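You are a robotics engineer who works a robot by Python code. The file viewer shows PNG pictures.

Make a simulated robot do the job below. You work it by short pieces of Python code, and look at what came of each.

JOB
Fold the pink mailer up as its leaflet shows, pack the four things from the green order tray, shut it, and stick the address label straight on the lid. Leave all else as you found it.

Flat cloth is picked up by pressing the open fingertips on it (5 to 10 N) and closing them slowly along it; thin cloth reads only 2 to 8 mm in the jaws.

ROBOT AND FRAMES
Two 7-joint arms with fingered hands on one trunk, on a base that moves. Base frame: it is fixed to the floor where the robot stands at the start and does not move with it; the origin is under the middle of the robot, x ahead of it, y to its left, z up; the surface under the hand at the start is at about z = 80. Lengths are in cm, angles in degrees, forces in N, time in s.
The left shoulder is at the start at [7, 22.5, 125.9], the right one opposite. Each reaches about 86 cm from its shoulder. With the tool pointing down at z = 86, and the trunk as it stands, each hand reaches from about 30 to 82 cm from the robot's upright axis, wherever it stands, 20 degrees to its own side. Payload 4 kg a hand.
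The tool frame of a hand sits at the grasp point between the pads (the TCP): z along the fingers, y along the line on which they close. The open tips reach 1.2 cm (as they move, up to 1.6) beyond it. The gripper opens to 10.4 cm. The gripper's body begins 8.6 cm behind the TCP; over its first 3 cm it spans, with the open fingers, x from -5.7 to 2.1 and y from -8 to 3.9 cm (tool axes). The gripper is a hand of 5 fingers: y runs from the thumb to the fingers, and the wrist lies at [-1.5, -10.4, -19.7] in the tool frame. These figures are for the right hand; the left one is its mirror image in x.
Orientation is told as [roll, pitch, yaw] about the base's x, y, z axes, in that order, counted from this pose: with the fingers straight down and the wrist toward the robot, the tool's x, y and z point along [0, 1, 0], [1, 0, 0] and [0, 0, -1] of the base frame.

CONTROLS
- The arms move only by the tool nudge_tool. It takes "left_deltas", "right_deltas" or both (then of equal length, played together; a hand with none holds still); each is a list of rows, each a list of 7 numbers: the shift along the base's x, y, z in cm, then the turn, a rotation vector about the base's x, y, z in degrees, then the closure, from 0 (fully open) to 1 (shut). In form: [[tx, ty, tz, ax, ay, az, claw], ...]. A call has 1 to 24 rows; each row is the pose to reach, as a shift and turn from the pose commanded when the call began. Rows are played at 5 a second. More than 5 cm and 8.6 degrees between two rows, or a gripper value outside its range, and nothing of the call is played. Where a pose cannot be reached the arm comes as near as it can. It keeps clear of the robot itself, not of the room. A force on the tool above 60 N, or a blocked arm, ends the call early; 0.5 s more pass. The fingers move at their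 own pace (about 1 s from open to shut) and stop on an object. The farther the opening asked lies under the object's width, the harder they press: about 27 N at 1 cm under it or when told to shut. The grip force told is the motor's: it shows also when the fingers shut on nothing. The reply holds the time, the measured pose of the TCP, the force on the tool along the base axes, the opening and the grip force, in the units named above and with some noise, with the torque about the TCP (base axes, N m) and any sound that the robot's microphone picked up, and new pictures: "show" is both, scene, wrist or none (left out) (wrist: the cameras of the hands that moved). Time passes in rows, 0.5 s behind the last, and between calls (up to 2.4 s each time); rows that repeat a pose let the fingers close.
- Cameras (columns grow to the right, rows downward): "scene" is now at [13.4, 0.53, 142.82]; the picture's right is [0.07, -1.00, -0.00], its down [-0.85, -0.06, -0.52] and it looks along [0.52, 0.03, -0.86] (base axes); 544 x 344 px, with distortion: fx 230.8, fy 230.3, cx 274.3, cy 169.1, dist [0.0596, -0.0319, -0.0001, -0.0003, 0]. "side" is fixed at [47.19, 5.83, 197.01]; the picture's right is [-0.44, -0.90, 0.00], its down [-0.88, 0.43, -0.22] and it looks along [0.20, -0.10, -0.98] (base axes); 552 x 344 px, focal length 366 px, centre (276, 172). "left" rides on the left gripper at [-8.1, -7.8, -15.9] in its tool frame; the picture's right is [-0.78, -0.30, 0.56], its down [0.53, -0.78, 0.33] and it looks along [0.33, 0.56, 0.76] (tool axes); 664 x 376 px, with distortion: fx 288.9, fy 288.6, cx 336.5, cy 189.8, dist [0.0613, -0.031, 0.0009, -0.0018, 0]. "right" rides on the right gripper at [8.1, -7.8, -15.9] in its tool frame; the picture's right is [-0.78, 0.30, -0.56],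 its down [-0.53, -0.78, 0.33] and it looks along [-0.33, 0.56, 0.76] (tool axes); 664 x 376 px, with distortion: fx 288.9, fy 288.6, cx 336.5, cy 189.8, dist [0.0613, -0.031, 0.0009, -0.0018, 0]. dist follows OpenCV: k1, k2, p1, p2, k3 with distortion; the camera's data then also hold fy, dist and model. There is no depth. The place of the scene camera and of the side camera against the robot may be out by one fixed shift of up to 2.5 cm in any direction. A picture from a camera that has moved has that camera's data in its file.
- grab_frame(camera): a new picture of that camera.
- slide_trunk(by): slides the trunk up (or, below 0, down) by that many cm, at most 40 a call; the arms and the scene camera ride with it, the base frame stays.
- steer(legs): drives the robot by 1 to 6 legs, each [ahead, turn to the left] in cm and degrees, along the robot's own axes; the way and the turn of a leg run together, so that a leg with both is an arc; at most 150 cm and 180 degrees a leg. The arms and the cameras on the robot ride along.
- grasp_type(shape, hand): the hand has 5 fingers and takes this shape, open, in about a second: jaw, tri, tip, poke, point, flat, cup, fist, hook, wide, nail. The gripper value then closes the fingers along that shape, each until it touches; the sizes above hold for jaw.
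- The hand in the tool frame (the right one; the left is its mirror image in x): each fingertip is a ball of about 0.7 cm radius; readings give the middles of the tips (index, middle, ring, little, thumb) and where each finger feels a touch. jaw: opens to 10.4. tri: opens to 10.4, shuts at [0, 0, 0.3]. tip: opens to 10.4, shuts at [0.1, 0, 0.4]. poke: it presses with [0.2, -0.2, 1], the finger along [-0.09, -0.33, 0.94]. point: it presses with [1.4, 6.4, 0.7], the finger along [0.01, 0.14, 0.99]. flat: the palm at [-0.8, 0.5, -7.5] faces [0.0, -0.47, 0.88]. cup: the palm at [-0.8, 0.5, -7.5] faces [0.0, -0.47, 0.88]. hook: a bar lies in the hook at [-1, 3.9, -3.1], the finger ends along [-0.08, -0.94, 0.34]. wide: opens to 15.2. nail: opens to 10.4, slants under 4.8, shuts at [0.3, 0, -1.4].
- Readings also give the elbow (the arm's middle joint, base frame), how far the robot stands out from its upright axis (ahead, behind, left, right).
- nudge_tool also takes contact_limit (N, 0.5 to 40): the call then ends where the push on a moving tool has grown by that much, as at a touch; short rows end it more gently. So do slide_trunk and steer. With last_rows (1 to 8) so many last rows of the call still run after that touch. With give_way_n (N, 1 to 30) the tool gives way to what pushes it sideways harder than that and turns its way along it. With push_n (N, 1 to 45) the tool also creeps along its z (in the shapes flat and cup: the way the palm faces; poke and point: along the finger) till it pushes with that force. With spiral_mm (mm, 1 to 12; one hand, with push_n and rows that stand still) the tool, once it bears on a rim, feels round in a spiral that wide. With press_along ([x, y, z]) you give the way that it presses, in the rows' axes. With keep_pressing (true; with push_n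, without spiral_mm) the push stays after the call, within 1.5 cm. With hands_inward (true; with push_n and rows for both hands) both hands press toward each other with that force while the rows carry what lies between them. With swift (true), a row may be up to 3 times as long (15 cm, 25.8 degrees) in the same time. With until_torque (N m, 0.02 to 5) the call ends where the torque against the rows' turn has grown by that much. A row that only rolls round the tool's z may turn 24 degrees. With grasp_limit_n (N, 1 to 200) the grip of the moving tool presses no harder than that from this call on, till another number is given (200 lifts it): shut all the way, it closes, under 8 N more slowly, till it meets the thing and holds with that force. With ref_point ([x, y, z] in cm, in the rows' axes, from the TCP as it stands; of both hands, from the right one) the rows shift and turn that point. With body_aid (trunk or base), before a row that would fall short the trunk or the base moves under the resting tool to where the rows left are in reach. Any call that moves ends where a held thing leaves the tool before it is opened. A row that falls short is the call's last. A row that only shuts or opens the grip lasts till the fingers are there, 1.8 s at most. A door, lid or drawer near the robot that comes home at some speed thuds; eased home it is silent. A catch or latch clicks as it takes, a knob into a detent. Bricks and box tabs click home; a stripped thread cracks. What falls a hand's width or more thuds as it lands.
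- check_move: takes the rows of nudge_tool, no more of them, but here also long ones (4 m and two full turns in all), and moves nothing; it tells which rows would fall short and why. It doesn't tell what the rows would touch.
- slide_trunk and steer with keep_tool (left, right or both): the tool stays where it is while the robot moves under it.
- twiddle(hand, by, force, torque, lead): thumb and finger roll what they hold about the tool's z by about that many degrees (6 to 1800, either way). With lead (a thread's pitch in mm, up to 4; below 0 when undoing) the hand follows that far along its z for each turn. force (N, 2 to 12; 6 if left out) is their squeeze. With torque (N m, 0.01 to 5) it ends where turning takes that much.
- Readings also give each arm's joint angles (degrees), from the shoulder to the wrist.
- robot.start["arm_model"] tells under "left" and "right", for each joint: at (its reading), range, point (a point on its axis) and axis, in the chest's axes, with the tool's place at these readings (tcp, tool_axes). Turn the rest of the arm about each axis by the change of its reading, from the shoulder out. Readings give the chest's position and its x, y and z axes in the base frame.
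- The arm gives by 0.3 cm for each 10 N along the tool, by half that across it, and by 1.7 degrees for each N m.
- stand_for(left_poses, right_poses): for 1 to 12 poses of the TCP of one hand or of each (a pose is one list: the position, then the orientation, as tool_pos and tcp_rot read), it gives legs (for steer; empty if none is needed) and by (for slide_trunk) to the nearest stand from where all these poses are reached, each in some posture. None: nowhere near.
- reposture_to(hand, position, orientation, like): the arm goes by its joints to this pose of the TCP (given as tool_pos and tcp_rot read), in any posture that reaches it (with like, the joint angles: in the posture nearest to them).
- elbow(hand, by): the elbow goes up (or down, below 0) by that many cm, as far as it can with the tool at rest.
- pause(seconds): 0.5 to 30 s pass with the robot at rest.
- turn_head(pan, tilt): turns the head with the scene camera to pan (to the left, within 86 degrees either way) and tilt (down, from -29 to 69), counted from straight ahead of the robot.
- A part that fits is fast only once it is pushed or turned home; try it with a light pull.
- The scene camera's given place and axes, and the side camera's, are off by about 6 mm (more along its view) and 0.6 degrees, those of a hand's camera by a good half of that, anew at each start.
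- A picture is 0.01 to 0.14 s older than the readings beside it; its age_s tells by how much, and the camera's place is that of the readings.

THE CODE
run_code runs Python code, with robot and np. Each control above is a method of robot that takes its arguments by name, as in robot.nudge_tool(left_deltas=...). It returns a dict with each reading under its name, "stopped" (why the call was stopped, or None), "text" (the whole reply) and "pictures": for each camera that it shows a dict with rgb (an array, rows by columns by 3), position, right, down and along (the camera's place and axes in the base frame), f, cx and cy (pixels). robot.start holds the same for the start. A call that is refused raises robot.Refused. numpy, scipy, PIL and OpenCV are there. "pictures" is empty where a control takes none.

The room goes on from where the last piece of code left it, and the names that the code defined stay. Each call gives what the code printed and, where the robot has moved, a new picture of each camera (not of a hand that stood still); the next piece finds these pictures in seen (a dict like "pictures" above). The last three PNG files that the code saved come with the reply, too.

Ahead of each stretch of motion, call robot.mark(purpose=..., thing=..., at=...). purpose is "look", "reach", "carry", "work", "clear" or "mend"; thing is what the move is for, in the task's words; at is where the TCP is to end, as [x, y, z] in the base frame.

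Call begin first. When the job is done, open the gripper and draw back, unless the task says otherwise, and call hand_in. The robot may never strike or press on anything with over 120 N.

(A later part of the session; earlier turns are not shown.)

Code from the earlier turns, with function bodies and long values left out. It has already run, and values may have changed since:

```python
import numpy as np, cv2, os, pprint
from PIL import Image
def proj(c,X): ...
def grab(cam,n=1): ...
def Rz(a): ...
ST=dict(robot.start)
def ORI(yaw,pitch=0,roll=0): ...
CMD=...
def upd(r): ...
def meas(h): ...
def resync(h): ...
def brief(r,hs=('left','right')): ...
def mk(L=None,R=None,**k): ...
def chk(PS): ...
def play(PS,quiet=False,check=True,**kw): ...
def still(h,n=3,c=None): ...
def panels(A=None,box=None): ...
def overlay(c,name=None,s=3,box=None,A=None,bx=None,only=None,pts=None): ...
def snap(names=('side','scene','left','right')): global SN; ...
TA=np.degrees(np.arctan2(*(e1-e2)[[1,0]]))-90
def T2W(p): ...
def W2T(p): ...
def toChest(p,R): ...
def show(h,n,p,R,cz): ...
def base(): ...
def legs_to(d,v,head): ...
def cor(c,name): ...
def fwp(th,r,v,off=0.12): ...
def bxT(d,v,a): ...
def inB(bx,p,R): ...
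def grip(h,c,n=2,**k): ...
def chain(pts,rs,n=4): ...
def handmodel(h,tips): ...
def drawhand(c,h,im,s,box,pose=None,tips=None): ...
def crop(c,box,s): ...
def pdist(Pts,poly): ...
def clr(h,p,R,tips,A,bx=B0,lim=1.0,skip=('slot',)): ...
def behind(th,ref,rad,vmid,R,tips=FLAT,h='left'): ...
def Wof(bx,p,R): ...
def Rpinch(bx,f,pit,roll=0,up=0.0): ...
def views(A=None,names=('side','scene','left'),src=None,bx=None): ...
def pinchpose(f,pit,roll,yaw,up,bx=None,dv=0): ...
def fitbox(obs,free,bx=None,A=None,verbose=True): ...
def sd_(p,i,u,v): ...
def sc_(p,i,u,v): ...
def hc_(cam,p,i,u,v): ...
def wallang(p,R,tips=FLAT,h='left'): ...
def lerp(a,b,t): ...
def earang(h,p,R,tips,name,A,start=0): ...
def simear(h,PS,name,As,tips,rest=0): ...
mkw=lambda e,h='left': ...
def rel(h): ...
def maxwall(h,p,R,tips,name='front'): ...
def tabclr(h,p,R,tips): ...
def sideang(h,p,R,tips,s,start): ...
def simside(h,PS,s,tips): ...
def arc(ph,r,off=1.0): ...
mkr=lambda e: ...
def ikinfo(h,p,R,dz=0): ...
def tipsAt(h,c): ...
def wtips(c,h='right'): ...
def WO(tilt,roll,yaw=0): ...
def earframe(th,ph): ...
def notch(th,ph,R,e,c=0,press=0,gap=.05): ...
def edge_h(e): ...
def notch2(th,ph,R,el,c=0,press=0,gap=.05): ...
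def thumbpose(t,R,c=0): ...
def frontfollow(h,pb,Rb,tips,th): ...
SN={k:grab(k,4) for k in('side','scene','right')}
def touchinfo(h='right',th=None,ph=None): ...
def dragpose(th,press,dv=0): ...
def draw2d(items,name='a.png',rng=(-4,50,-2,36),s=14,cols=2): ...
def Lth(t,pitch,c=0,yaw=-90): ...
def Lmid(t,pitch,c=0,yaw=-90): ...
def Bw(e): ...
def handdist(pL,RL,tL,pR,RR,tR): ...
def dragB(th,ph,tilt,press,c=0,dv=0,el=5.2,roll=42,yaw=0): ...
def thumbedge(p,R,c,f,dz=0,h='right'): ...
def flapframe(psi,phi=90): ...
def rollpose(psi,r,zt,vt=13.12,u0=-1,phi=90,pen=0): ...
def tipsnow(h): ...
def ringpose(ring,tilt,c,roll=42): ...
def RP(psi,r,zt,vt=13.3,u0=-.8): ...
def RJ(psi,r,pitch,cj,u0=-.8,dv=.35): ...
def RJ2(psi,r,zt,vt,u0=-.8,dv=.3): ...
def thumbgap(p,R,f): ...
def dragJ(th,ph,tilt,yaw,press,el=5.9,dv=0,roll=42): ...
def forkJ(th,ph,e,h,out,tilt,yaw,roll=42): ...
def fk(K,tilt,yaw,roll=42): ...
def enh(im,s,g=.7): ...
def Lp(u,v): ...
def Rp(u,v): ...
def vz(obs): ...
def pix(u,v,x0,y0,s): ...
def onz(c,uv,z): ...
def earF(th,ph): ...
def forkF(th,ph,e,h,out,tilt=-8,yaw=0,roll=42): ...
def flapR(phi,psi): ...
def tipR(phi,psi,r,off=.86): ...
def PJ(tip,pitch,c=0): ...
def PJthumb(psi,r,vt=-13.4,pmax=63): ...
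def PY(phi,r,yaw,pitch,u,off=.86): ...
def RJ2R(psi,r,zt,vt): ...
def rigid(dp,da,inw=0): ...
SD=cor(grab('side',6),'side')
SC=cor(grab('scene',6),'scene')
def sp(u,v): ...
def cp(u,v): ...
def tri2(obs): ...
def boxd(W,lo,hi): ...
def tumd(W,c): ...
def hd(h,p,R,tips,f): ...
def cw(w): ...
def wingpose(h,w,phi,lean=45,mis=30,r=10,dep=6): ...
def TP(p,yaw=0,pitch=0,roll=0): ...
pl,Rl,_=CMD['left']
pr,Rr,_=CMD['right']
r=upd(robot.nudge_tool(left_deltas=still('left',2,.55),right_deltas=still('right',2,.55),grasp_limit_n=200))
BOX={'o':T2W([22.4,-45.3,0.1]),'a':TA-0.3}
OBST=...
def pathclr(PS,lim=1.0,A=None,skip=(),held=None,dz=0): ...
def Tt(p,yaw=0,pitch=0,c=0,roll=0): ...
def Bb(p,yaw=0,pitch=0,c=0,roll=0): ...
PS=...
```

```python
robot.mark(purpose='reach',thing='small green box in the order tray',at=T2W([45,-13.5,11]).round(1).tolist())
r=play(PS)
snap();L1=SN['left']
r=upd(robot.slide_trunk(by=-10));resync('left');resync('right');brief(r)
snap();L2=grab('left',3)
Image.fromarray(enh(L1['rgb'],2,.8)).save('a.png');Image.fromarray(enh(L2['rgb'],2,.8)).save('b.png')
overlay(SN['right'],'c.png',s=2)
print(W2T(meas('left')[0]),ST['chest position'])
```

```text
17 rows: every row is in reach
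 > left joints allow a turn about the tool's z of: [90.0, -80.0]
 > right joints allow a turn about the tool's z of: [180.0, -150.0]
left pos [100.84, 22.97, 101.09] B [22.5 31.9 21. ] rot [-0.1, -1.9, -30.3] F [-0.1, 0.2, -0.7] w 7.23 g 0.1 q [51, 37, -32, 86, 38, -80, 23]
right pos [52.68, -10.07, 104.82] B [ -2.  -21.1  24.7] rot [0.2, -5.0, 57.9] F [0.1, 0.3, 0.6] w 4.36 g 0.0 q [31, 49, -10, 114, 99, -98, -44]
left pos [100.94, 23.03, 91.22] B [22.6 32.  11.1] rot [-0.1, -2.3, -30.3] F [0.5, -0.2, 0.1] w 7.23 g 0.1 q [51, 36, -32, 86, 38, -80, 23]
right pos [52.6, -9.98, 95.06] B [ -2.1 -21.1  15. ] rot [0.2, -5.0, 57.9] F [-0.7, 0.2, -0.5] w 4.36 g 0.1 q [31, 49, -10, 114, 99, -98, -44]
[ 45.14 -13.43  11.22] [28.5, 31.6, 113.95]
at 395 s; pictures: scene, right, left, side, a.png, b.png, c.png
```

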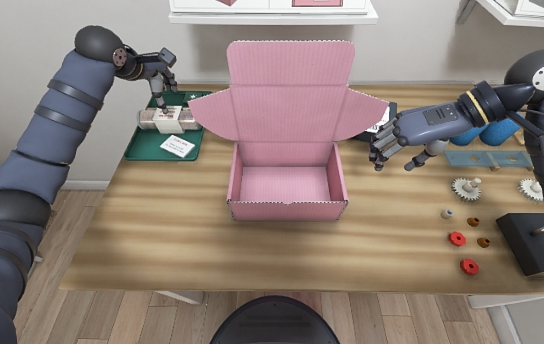

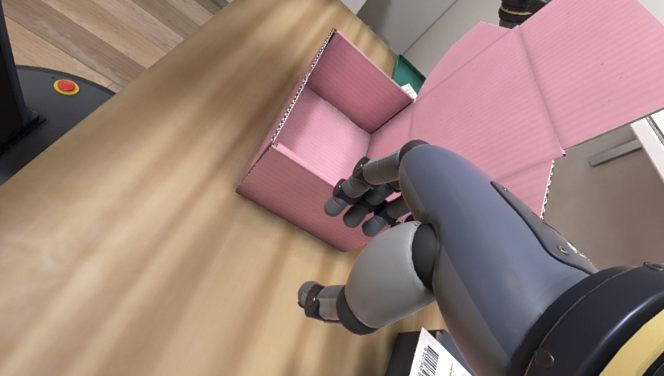

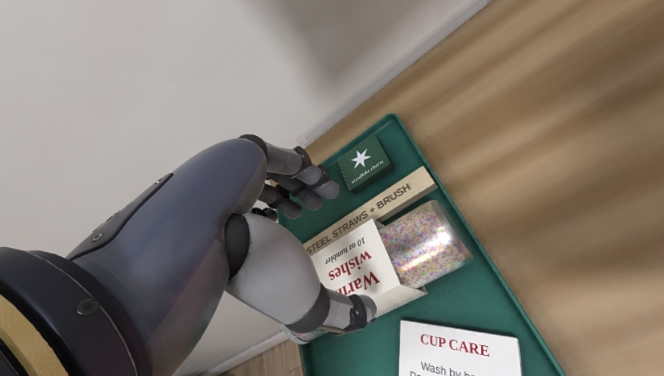

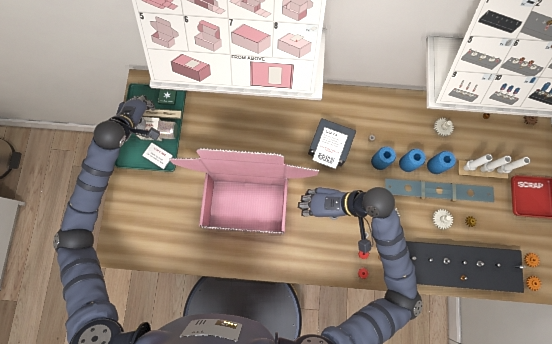

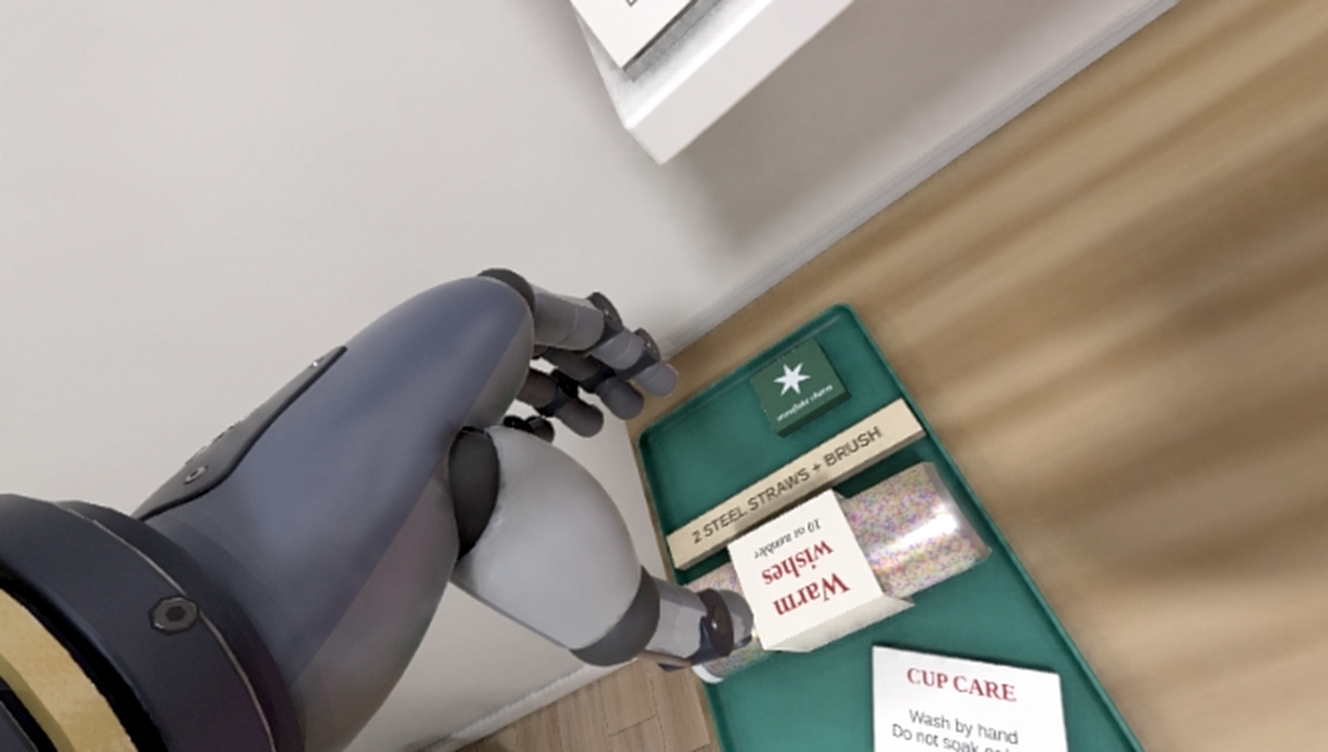

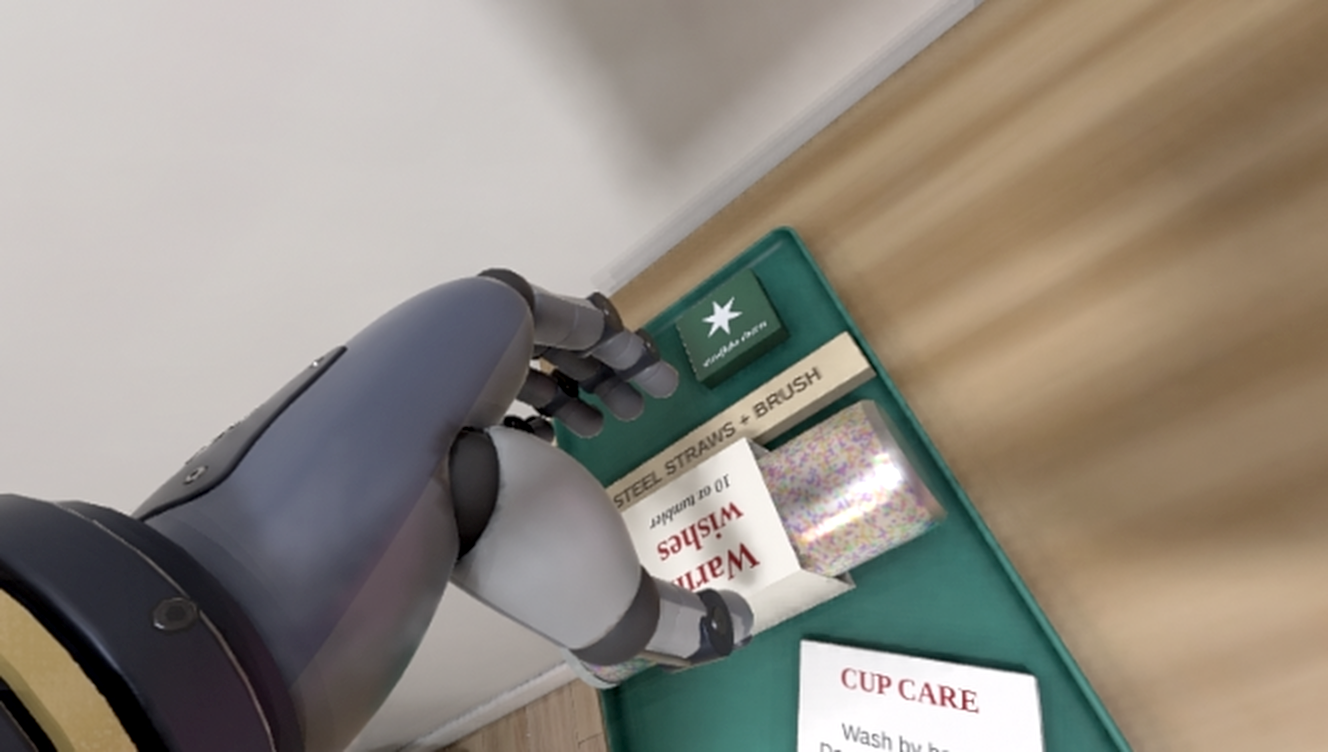

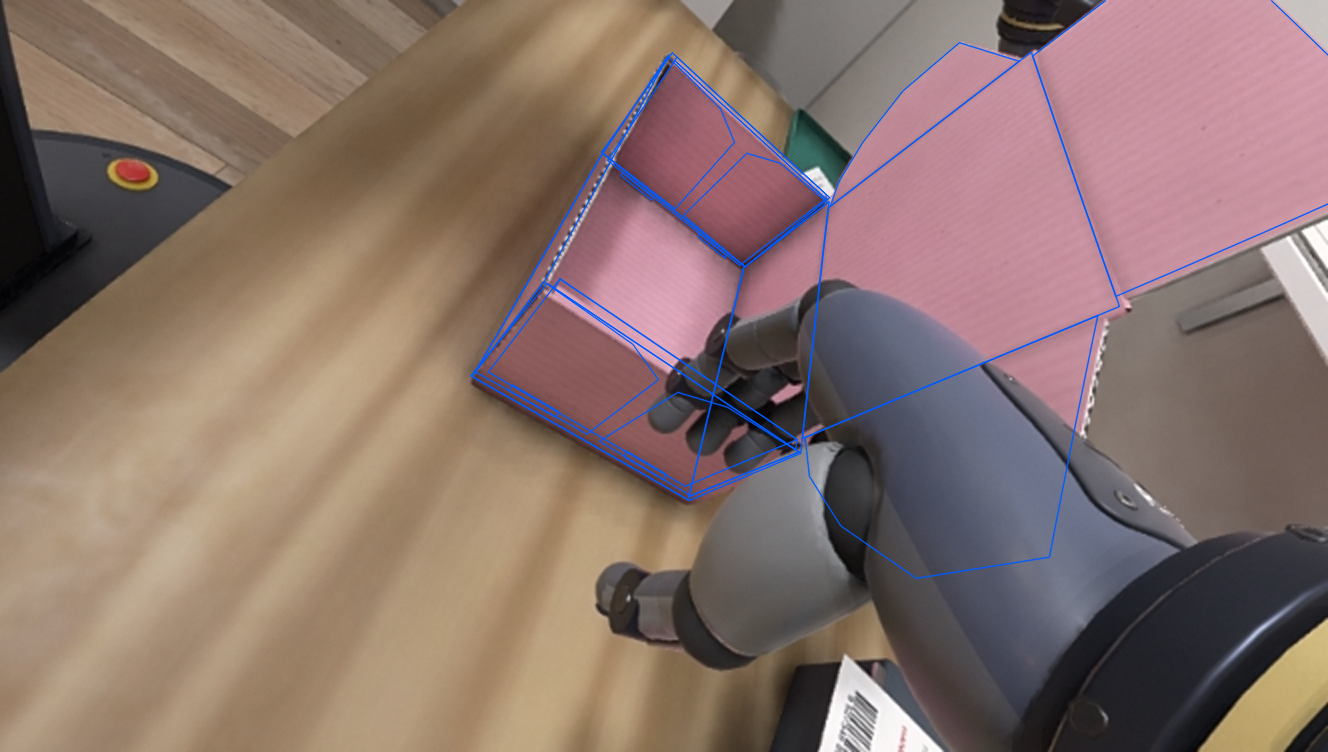

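```python
Image.fromarray(enh(L2['rgb'][100:230,320:460],9,.6)).save('a.png')
Image.fromarray(enh(L2['rgb'][200:376,350:570],6,.8)).save('b.png')
Image.fromarray(enh(L1['rgb'][140:376,310:560],5,.7)).save('c.png')
```

```text
at 395 s; pictures: a.png, b.png, c.png
```

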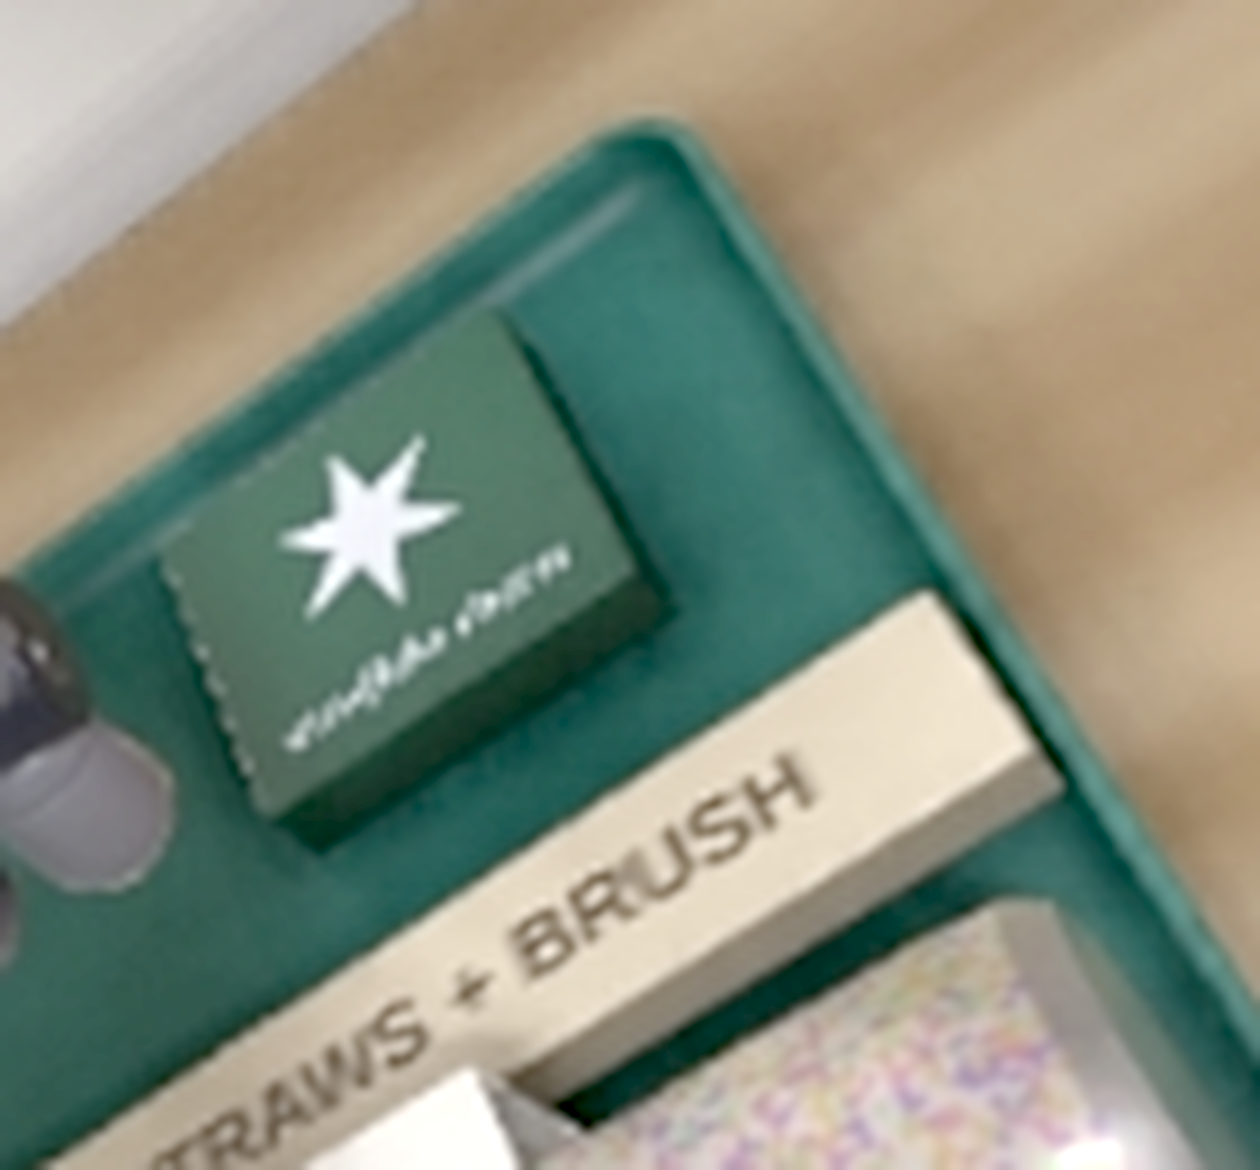

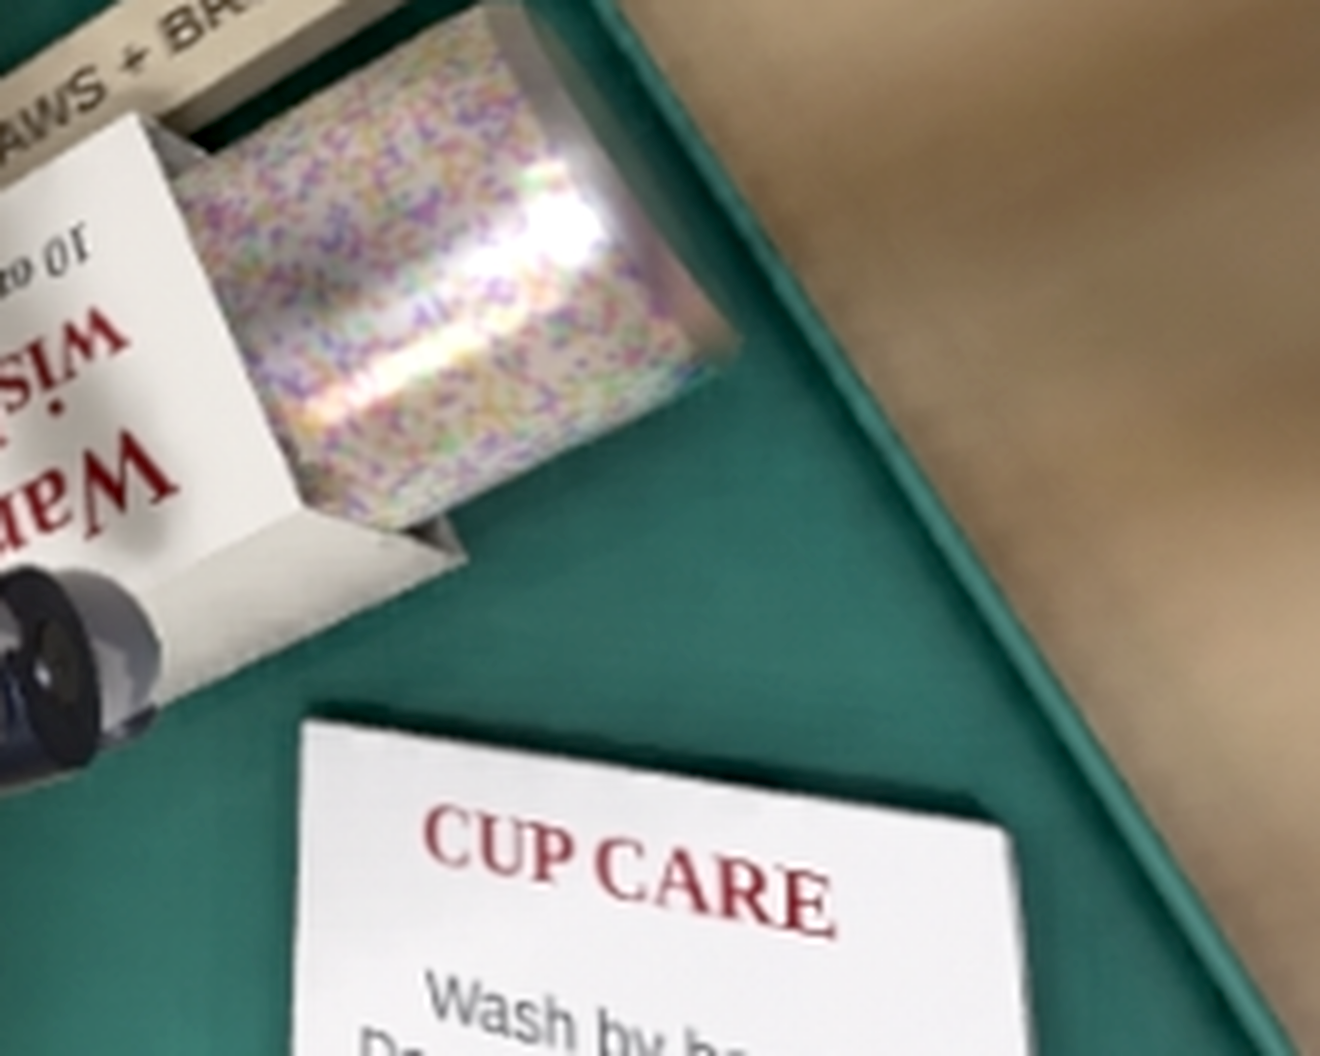

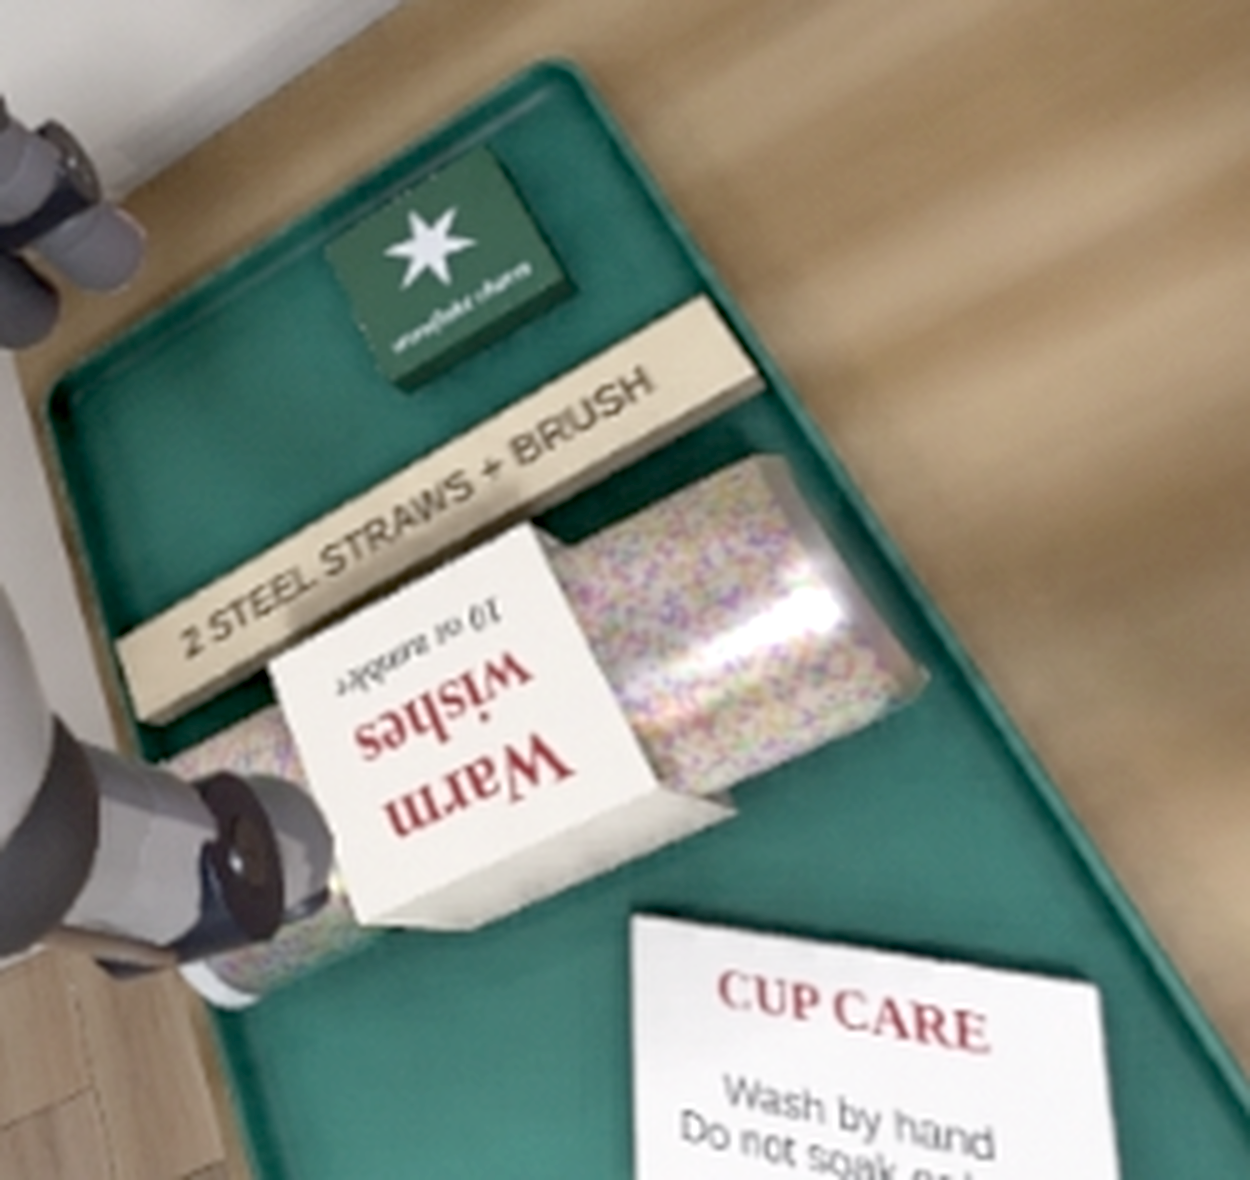

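```python
a_=lambda u,v:pix(u,v,320,100,9);b_=lambda u,v:pix(u,v,350,200,6);c_=lambda u,v:pix(u,v,310,140,5)
for n,p2,p1,ps in [('star',a_(368,528),c_(431,244),(805,305)),('gFL',a_(268,818),c_(396,380),(700,392)),('gFR',a_(640,575),c_(562,279),(890,405)),('gBR',a_(490,308),c_(487,146),None),('gBL',a_(162,552),c_(326,243),None),
  ('gFLb',a_(320,853),c_(410,392),None),('gFRb',a_(672,612),c_(576,292),None),('lBR',a_(932,588),c_(704,294),(975,492)),('lFR',a_(1036,745),c_(760,372),(968,582)),('lFRb',a_(1066,788),c_(768,388),None),
  ('sBR',b_(137,112),c_(530,520),(712,578)),('sFR',b_(304,503),c_(660,785),None),('sFRb',b_(468,560),c_(736,813),(745,850)),('cB',b_(302,718),c_(632,914),(622,872)),('cR',b_(1008,830),c_(1098,988),None)]:
    X,e=tri2([(L2,p2),(L1,p1)]);s=''
    if ps: X3,e3=tri2([(L2,p2),(L1,p1),(SD,sp(*ps))]);s=f'{W2T(X3)} {e3}'
    print(n,W2T(X),e,s)
def hgt(c,top,bot,z0=.3):
    B=onz(c,bot,z0);zs=np.linspace(0,8,801);d=[np.linalg.norm(onz(c,top,z)[:2]-B[:2]) for z in zs];i=int(np.argmin(d));return W2T(B).round(2),round(zs[i],2),round(d[i],2)
print('green',hgt(L2,a_(268,818),a_(320,853)),hgt(L2,a_(640,575),a_(672,612)))
print('long',hgt(L2,a_(1036,745),a_(1066,788)))
print('sleeve',hgt(L2,b_(304,503),b_(468,560)),hgt(L1,c_(660,785),c_(736,813)),hgt(L1,c_(360,922),c_(470,930)))
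for n,p,z in[('gBR',a_(490,308),1.9),('gBL',a_(162,552),1.9),('gFL',a_(268,818),1.9),('gFR',a_(640,575),1.9),('trayBR',a_(655,120),1.5),('trayfloorB',a_(560,250),.4),('lBR',a_(932,588),1.9),('lFR',a_(1036,745),1.9),('sBR',b_(137,112),6),('sFR',b_(304,503),6),('cB',b_(302,718),1),('cR',b_(1008,830),1)]: print(n,W2T(onz(L2,p,z)))
for n,p,z in[('lBL',c_(116,640),1.9),('lFL',c_(140,718),1.9),('sBL',c_(270,660),6),('sFL',c_(360,922),6),('shelf',pix(660,163,0,0,2),27.8)]: print(n,W2T(onz(L1,p,z)))
```

```text
star [ 59.32 -14.28   0.26] [0.12 0.12] [ 57.53 -14.92   2.48] [0.19 0.39 0.33]
gFL [ 55.51 -11.82   1.26] [0.18 0.18] [ 54.65 -12.33   2.44] [0.23 0.29 0.29]
gFR [ 56.38 -17.06  -0.14] [0.04 0.04] [ 55.18 -17.39   1.5 ] [0.1  0.32 0.35]
gBR [ 60.99 -17.14   0.55] [0.08 0.08] 
gBL [ 61.62 -11.24  -0.16] [0.17 0.17] 
gFLb [ 56.03 -11.51  -0.79] [0.15 0.15] 
gFRb [ 56.28 -17.07  -1.04] [0.07 0.07] 
lBR [ 54.04 -19.95  -0.4 ] [0.06 0.06] [ 52.92 -20.1    1.26] [0.11 0.32 0.38]
lFR [ 51.29 -20.04   0.06] [0.08 0.08] [ 50.47 -20.19   1.19] [0.23 0.36 0.56]
lFRb [ 51.35 -19.96  -1.27] [0.06 0.06] 
sBR [ 48.78 -14.33   5.  ] [0.15 0.15] [ 48.2  -14.69   5.82] [0.2  0.33 0.43]
sFR [ 42.67 -14.44   5.44] [0.11 0.11] 
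sFRb [ 42.78 -14.16  -1.45] [0.1 0.1] [ 43.14 -13.67  -3.59] [0.14 0.15 0.08]
cB [ 41.42 -11.44   0.55] [0.12 0.12] [ 41.77 -10.67  -2.01] [0.27 0.13 0.19]
cR [ 37.34 -19.21   1.84] [0.11 0.11] 
green (array([ 55.2 , -11.79,   0.3 ]), np.float64(1.56), np.float64(0.0)) (array([ 55.32, -17.22,   0.3 ]), np.float64(1.29), np.float64(0.04))
long (array([ 50.52, -20.  ,   0.3 ]), np.float64(1.44), np.float64(0.05))
sleeve (array([ 42.33, -14.57,   0.3 ]), np.float64(6.16), np.float64(0.07)) (array([ 42.58, -14.57,   0.3 ]), np.float64(5.97), np.float64(0.09)) (array([42.56, -7.63,  0.3 ]), np.float64(6.13), np.float64(0.05))
gBR [ 59.71 -17.29   1.9 ]
gBL [ 59.64 -11.9    1.9 ]
gFL [ 54.95 -11.92   1.9 ]
gFR [ 54.87 -17.36   1.9 ]
trayBR [ 61.03 -20.18   1.5 ]
trayfloorB [ 61.21 -18.21   0.4 ]
lBR [ 52.56 -20.03   1.9 ]
lFR [ 50.27 -20.07   1.9 ]
sBR [ 48.14 -14.54   6.  ]
sFR [ 42.43 -14.56   6.  ]
cB [ 41.23 -11.57   1.  ]
cR [ 37.25 -19.1    1.  ]
lBL [52.72 -1.35  1.9 ]
lFL [50.36 -1.41  1.9 ]
sBL [48.49 -7.63  6.  ]
sFL [42.64 -7.59  6.  ]
shelf [ 49.96 -19.43  27.8 ]
at 395 s; pictures: none, as the robot has not moved
```

```python
OBST['shelf']=lambda T:boxd(T,[48.5,-66,27.5],[70,-19.4,70])
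OBST['tum']=lambda T:tumd(T,[45.2,-11.2,3.3])
OBST['long']=lambda T:boxd(T,[50.1,-20.1,0],[52.6,-1.4,1.8])
PS=mk(L=[Tt([50,-14.4,9.3],0,2,.4),Tt([54.2,-15.1,7.3],0,2,.46),Tt([56.9,-15.4,3.8],0,2,.48)],v=3)
pathclr(PS,2.5)
robot.mark(purpose='reach',thing='small green charm box',at=T2W([56.9,-15.4,1.6]).round(1).tolist())
r=play(PS)
L3=grab('left',3)
tp=tipsnow('left');print(W2T(tp),W2T(meas('left')[0]))
G=np.array([[54.9,-12,1.75],[54.9,-17.4,1.75],[59.75,-17.4,1.75],[59.75,-12,1.75]])
def show(c,pts,box,s,name,g=.6,poly=()):
    im=enh(c['rgb'][box[1]:box[3],box[0]:box[2]],s,g)
    for q in pts:
        uv=(proj(c,q)[0]-box[:2]+.5)*s-.5;cv2.circle(im,tuple(int(x) for x in uv),4,(255,0,0),1,cv2.LINE_AA)
    for Pn in poly:
        for a,b in zip(Pn,np.roll(Pn,-1,0)):
            uv=(proj(c,np.linspace(a,b,8))-box[:2]+.5)*s-.5;cv2.polylines(im,[(uv*8).astype(np.int32)],False,(255,255,0),1,cv2.LINE_AA,3)
    Image.fromarray(im).save(name)
show(L3,list(tp)+[t-[0,0,W2T(t)[2]-1.75] for t in tp],(260,110,480,290),6,'a.png',poly=[T2W(G)])
```

```text
left 7 {'tum': (1.5, 'thumb', 2), 'shelf': (2.5, 'wrist', 5), 'long': (1.2, 'thumb', 6)}
7 rows: every row is in reach
 > left joints allow a turn about the tool's z of: [20.0, -50.0]
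left pos [109.81, 15.57, 83.72] B [34.  30.1  3.6] rot [-0.3, -1.7, -30.4] F [-0.1, 0.5, -0.4] w 5.44 g 0.0 q [64, 17, -36, 39, 34, -57, 8]
[[ 59.98 -15.94   3.48]
 [ 59.95 -14.27   3.47]
 [ 60.09 -12.52   3.86]
 [ 60.26 -11.15   5.09]
 [ 53.19 -15.42   3.29]] [ 56.57 -15.37   3.72]
at 397 s; pictures: scene, left, side, a.png
```

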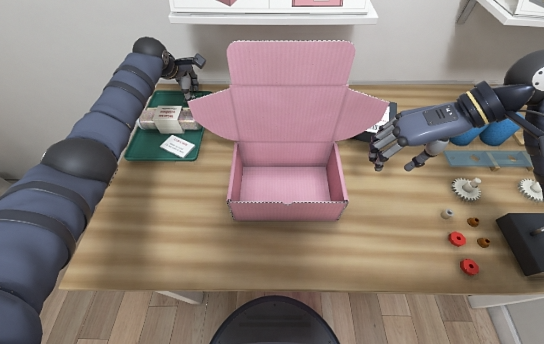

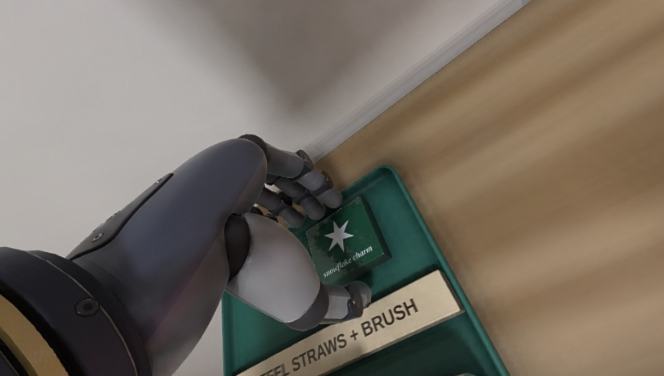

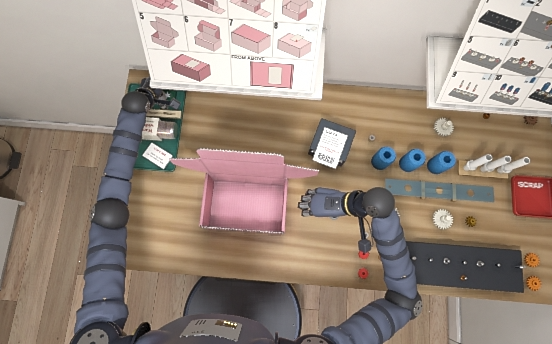

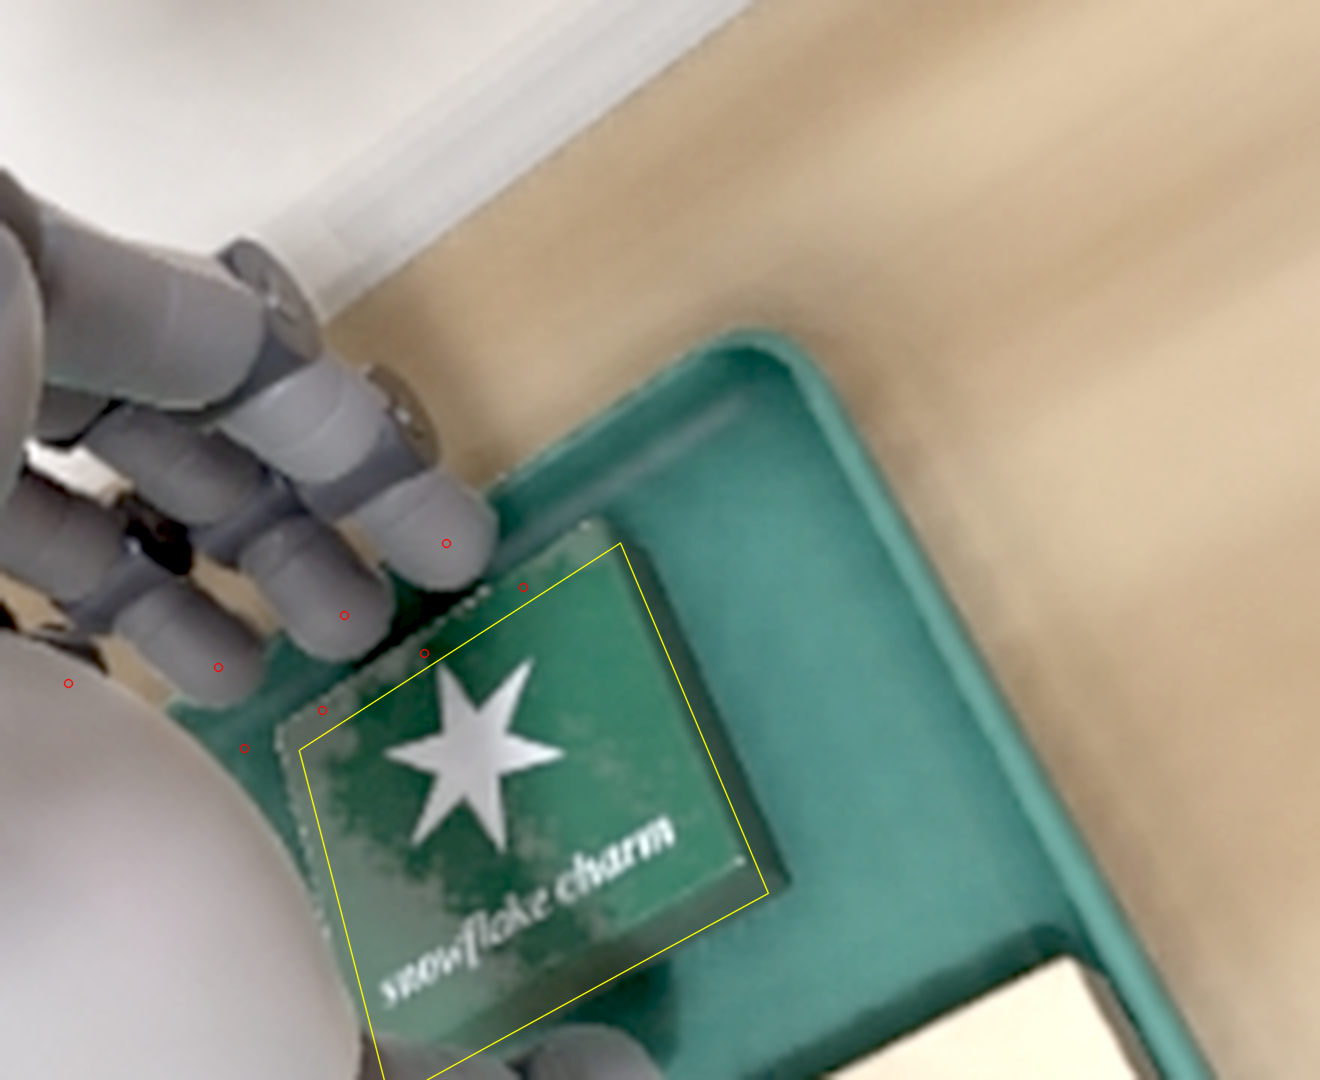

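```python
d_=lambda u,v:pix(u,v,260,110,6)
for bias in((0,0),(1.3,2.2)):
  print(bias)
  for n,p2,p3 in[('star',a_(368,528),d_(474,755)),('gBR',a_(490,308),d_(598,517)),('gBL',a_(162,552),d_(276,725)),('gFR',a_(640,575),d_(745,860)),('gFRb',a_(672,612),d_(793,885)),('lBR',a_(932,588),d_(1072,956)),('rimO',a_(650,117),d_(755,326)),('rimI',a_(645,137),d_(750,346))]:
    X,e=tri2([(L2,np.add(p2,bias)),(L3,np.add(p3,bias))]);print(n,W2T(X),e)
  for z in(1.3,1.7): print('rim inner',z,W2T(onz(L3,np.add(d_(620,420),bias),z)),W2T(onz(L2,np.add(a_(450,272),bias),z)))
```

```text
(0, 0)
star [ 58.36 -14.43   1.44] [0.09 0.09]
gBR [ 60.75 -17.04   0.89] [0.1 0.1]
gBL [ 60.58 -11.46   1.09] [0.16 0.16]
gFR [ 55.58 -17.14   1.04] [0.09 0.09]
gFRb [ 55.43 -17.18   0.15] [0.01 0.01]
lBR [ 53.07 -19.94   1.14] [0.05 0.05]
rimO [ 62.29 -20.     0.41] [0.11 0.11]
rimI [ 62.09 -19.81   0.37] [0.11 0.11]
rim inner 1.3 [ 61.67 -17.91   1.3 ] [ 61.23 -16.95   1.3 ]
rim inner 1.7 [ 61.37 -18.03   1.7 ] [ 60.84 -17.02   1.7 ]
(1.3, 2.2)
star [ 58.3  -14.33   1.09] [0.12 0.12]
gBR [ 60.75 -16.96   0.48] [0.13 0.13]
gBL [ 60.49 -11.35   0.77] [0.2 0.2]
gFR [ 55.52 -17.06   0.67] [0.12 0.12]
gFRb [ 55.37 -17.11  -0.23] [0.04 0.04]
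lBR [ 53.01 -19.89   0.77] [0.07 0.07]
rimO [ 62.38 -19.94  -0.1 ] [0.14 0.14]
rimI [ 62.17 -19.75  -0.13] [0.14 0.14]
rim inner 1.3 [ 61.42 -17.94   1.3 ] [ 60.81 -16.96   1.3 ]
rim inner 1.7 [ 61.13 -18.06   1.7 ] [ 60.43 -17.03   1.7 ]
at 397 s; pictures: none, as the robot has not moved
```

```python
PS=mk(L=[Tt([57.5,-15.3,2.9],0,2,.48),Tt([57.55,-15.3,2.2],0,2,.48),Tt([57.4,-15.3,1.45],0,2,.48)],v=.6,ease=False)
r=play(PS,contact_limit=3)
L4=grab('left',3);tp=tipsnow('left');print(W2T(tp),W2T(meas('left')[0]))
show(L4,list(tp),(260,110,480,330),5,'a.png')
```

```text
5 rows: every row is in reach
STOPPED: stopped in row 5 (left hand): the force on the tool changed by as much as was asked; the commanded pose now lies on the row's line, as far along as the tool got
 > left_touch: [-, [1.14, 4.33, 0.58], -, -, -]
 > left joints allow a turn about the tool's z of: [10.0, -40.0]
 > stopped in row 5 (left hand): the force on the tool changed by as much as was asked; the commanded pose now lies on the row's line, as far along as the tool got
left pos [110.48, 15.09, 81.8] B [34.8 30.   1.7] rot [-0.2, -1.7, -30.4] F [-1.2, 0.0, -0.1] w 5.44 g 0.0 q [66, 15, -36, 32, 35, -52, 6]
[[ 60.8  -16.02   1.56]
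 [ 60.82 -14.44   1.57]
 [ 60.91 -12.6    1.94]
 [ 61.08 -11.22   3.18]
 [ 54.01 -15.49   1.37]] [ 57.39 -15.45   1.8 ]
at 399 s; pictures: scene, left, side, a.png
```

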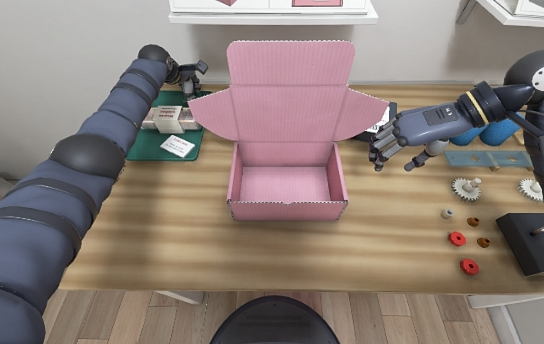

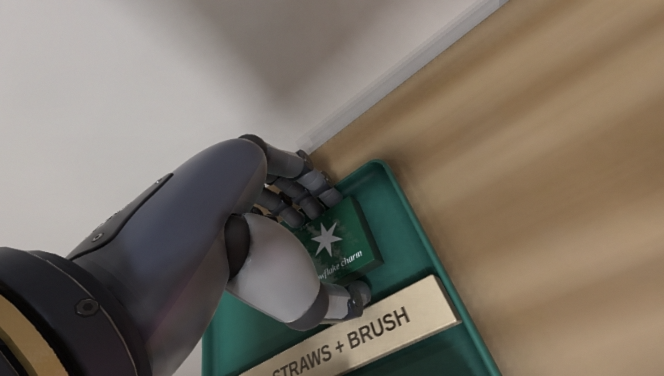

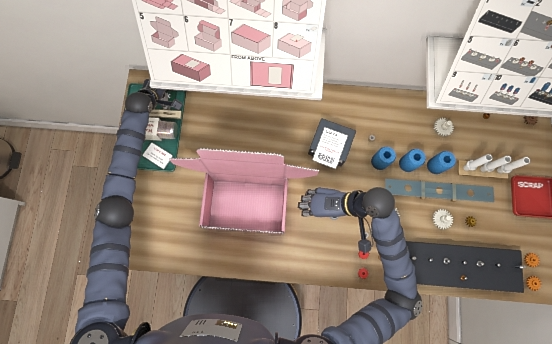

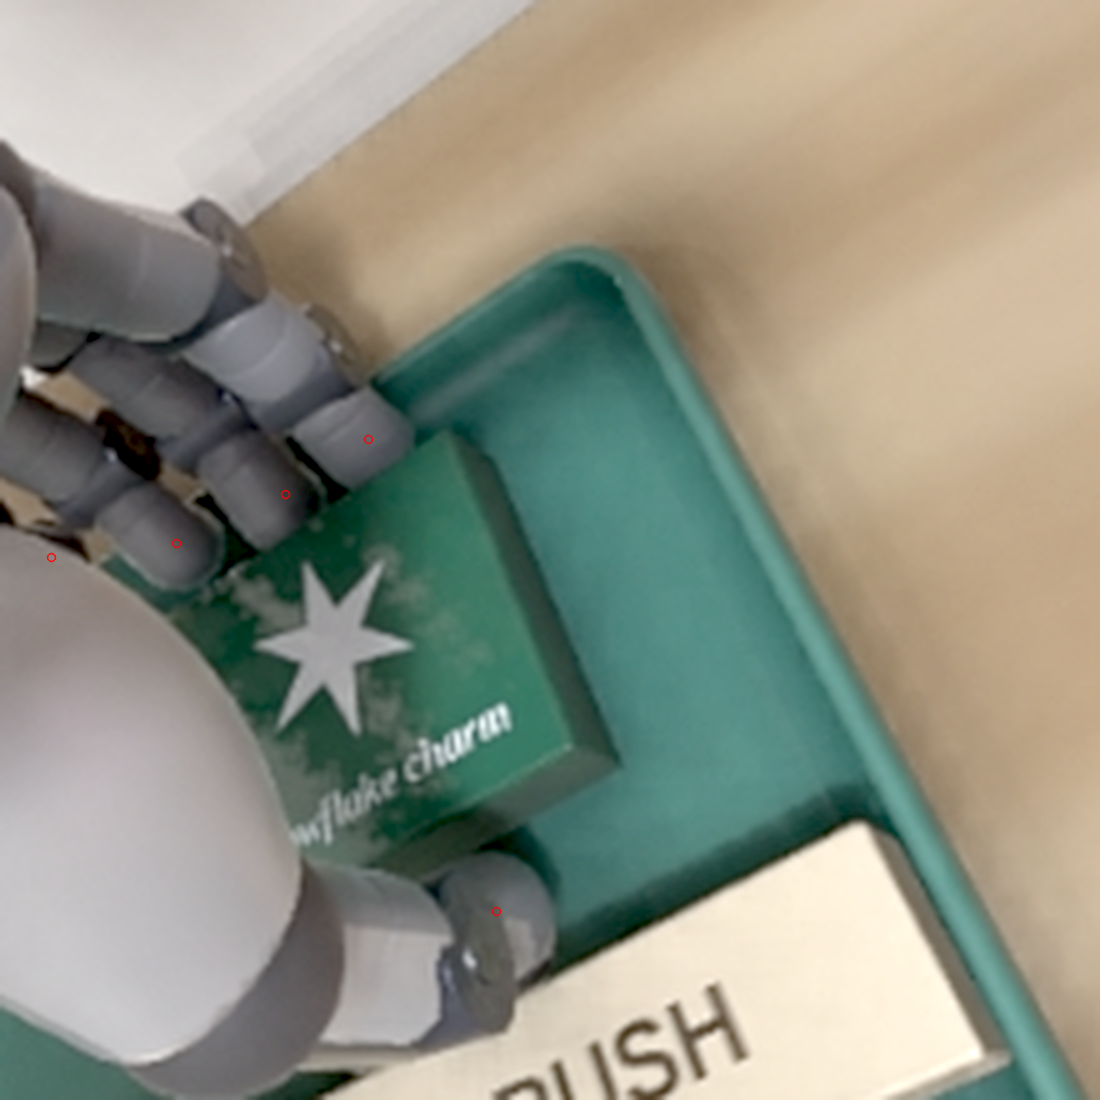

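```python
p,R,c=CMD['left'];dd=Rz(TA)
PS={'left':[(p+dd@[-.25,0,-.1],R,c),(p+dd@[-.35,0,-.28],R,c),(p+dd@[-.3,0,-.28],R,c)]}
r=play(PS,quiet=True,check=False)
r=grip('left',1,2,grasp_limit_n=10)
L4=grab('left',3);tp=tipsnow('left');print(W2T(tp),W2T(meas('left')[0]))
show(L4,list(tp),(260,110,480,330),5,'a.png')
```

```text
> left_mean force: [-0.36, 0.3, 4.73]
 > left_touch: [[-0.65, 2.3, 0.38], [1.12, 2.29, 0.39], [2.74, 2.27, -0.04], -, [-0.28, -3.42, 0.93]]
 > right_mean force: [0.13, -0.15, -0.12]
 > left joints allow a turn about the tool's z of: [10.0, -40.0]
left pos [110.3, 15.38, 81.6] B [34.5 30.2  1.5] rot [-0.2, -1.6, -30.3] F [-1.3, 1.4, 5.6] w 4.62 g 10.2 q [65, 15, -36, 32, 35, -53, 6]
[[ 60.04 -15.86   1.26]
 [ 59.92 -14.25   1.29]
 [ 59.99 -12.55   1.67]
 [ 59.68 -11.     2.97]
 [ 53.66 -15.3    1.22]] [ 57.09 -15.29   1.6 ]
at 401 s; pictures: scene, left, side, a.png
```

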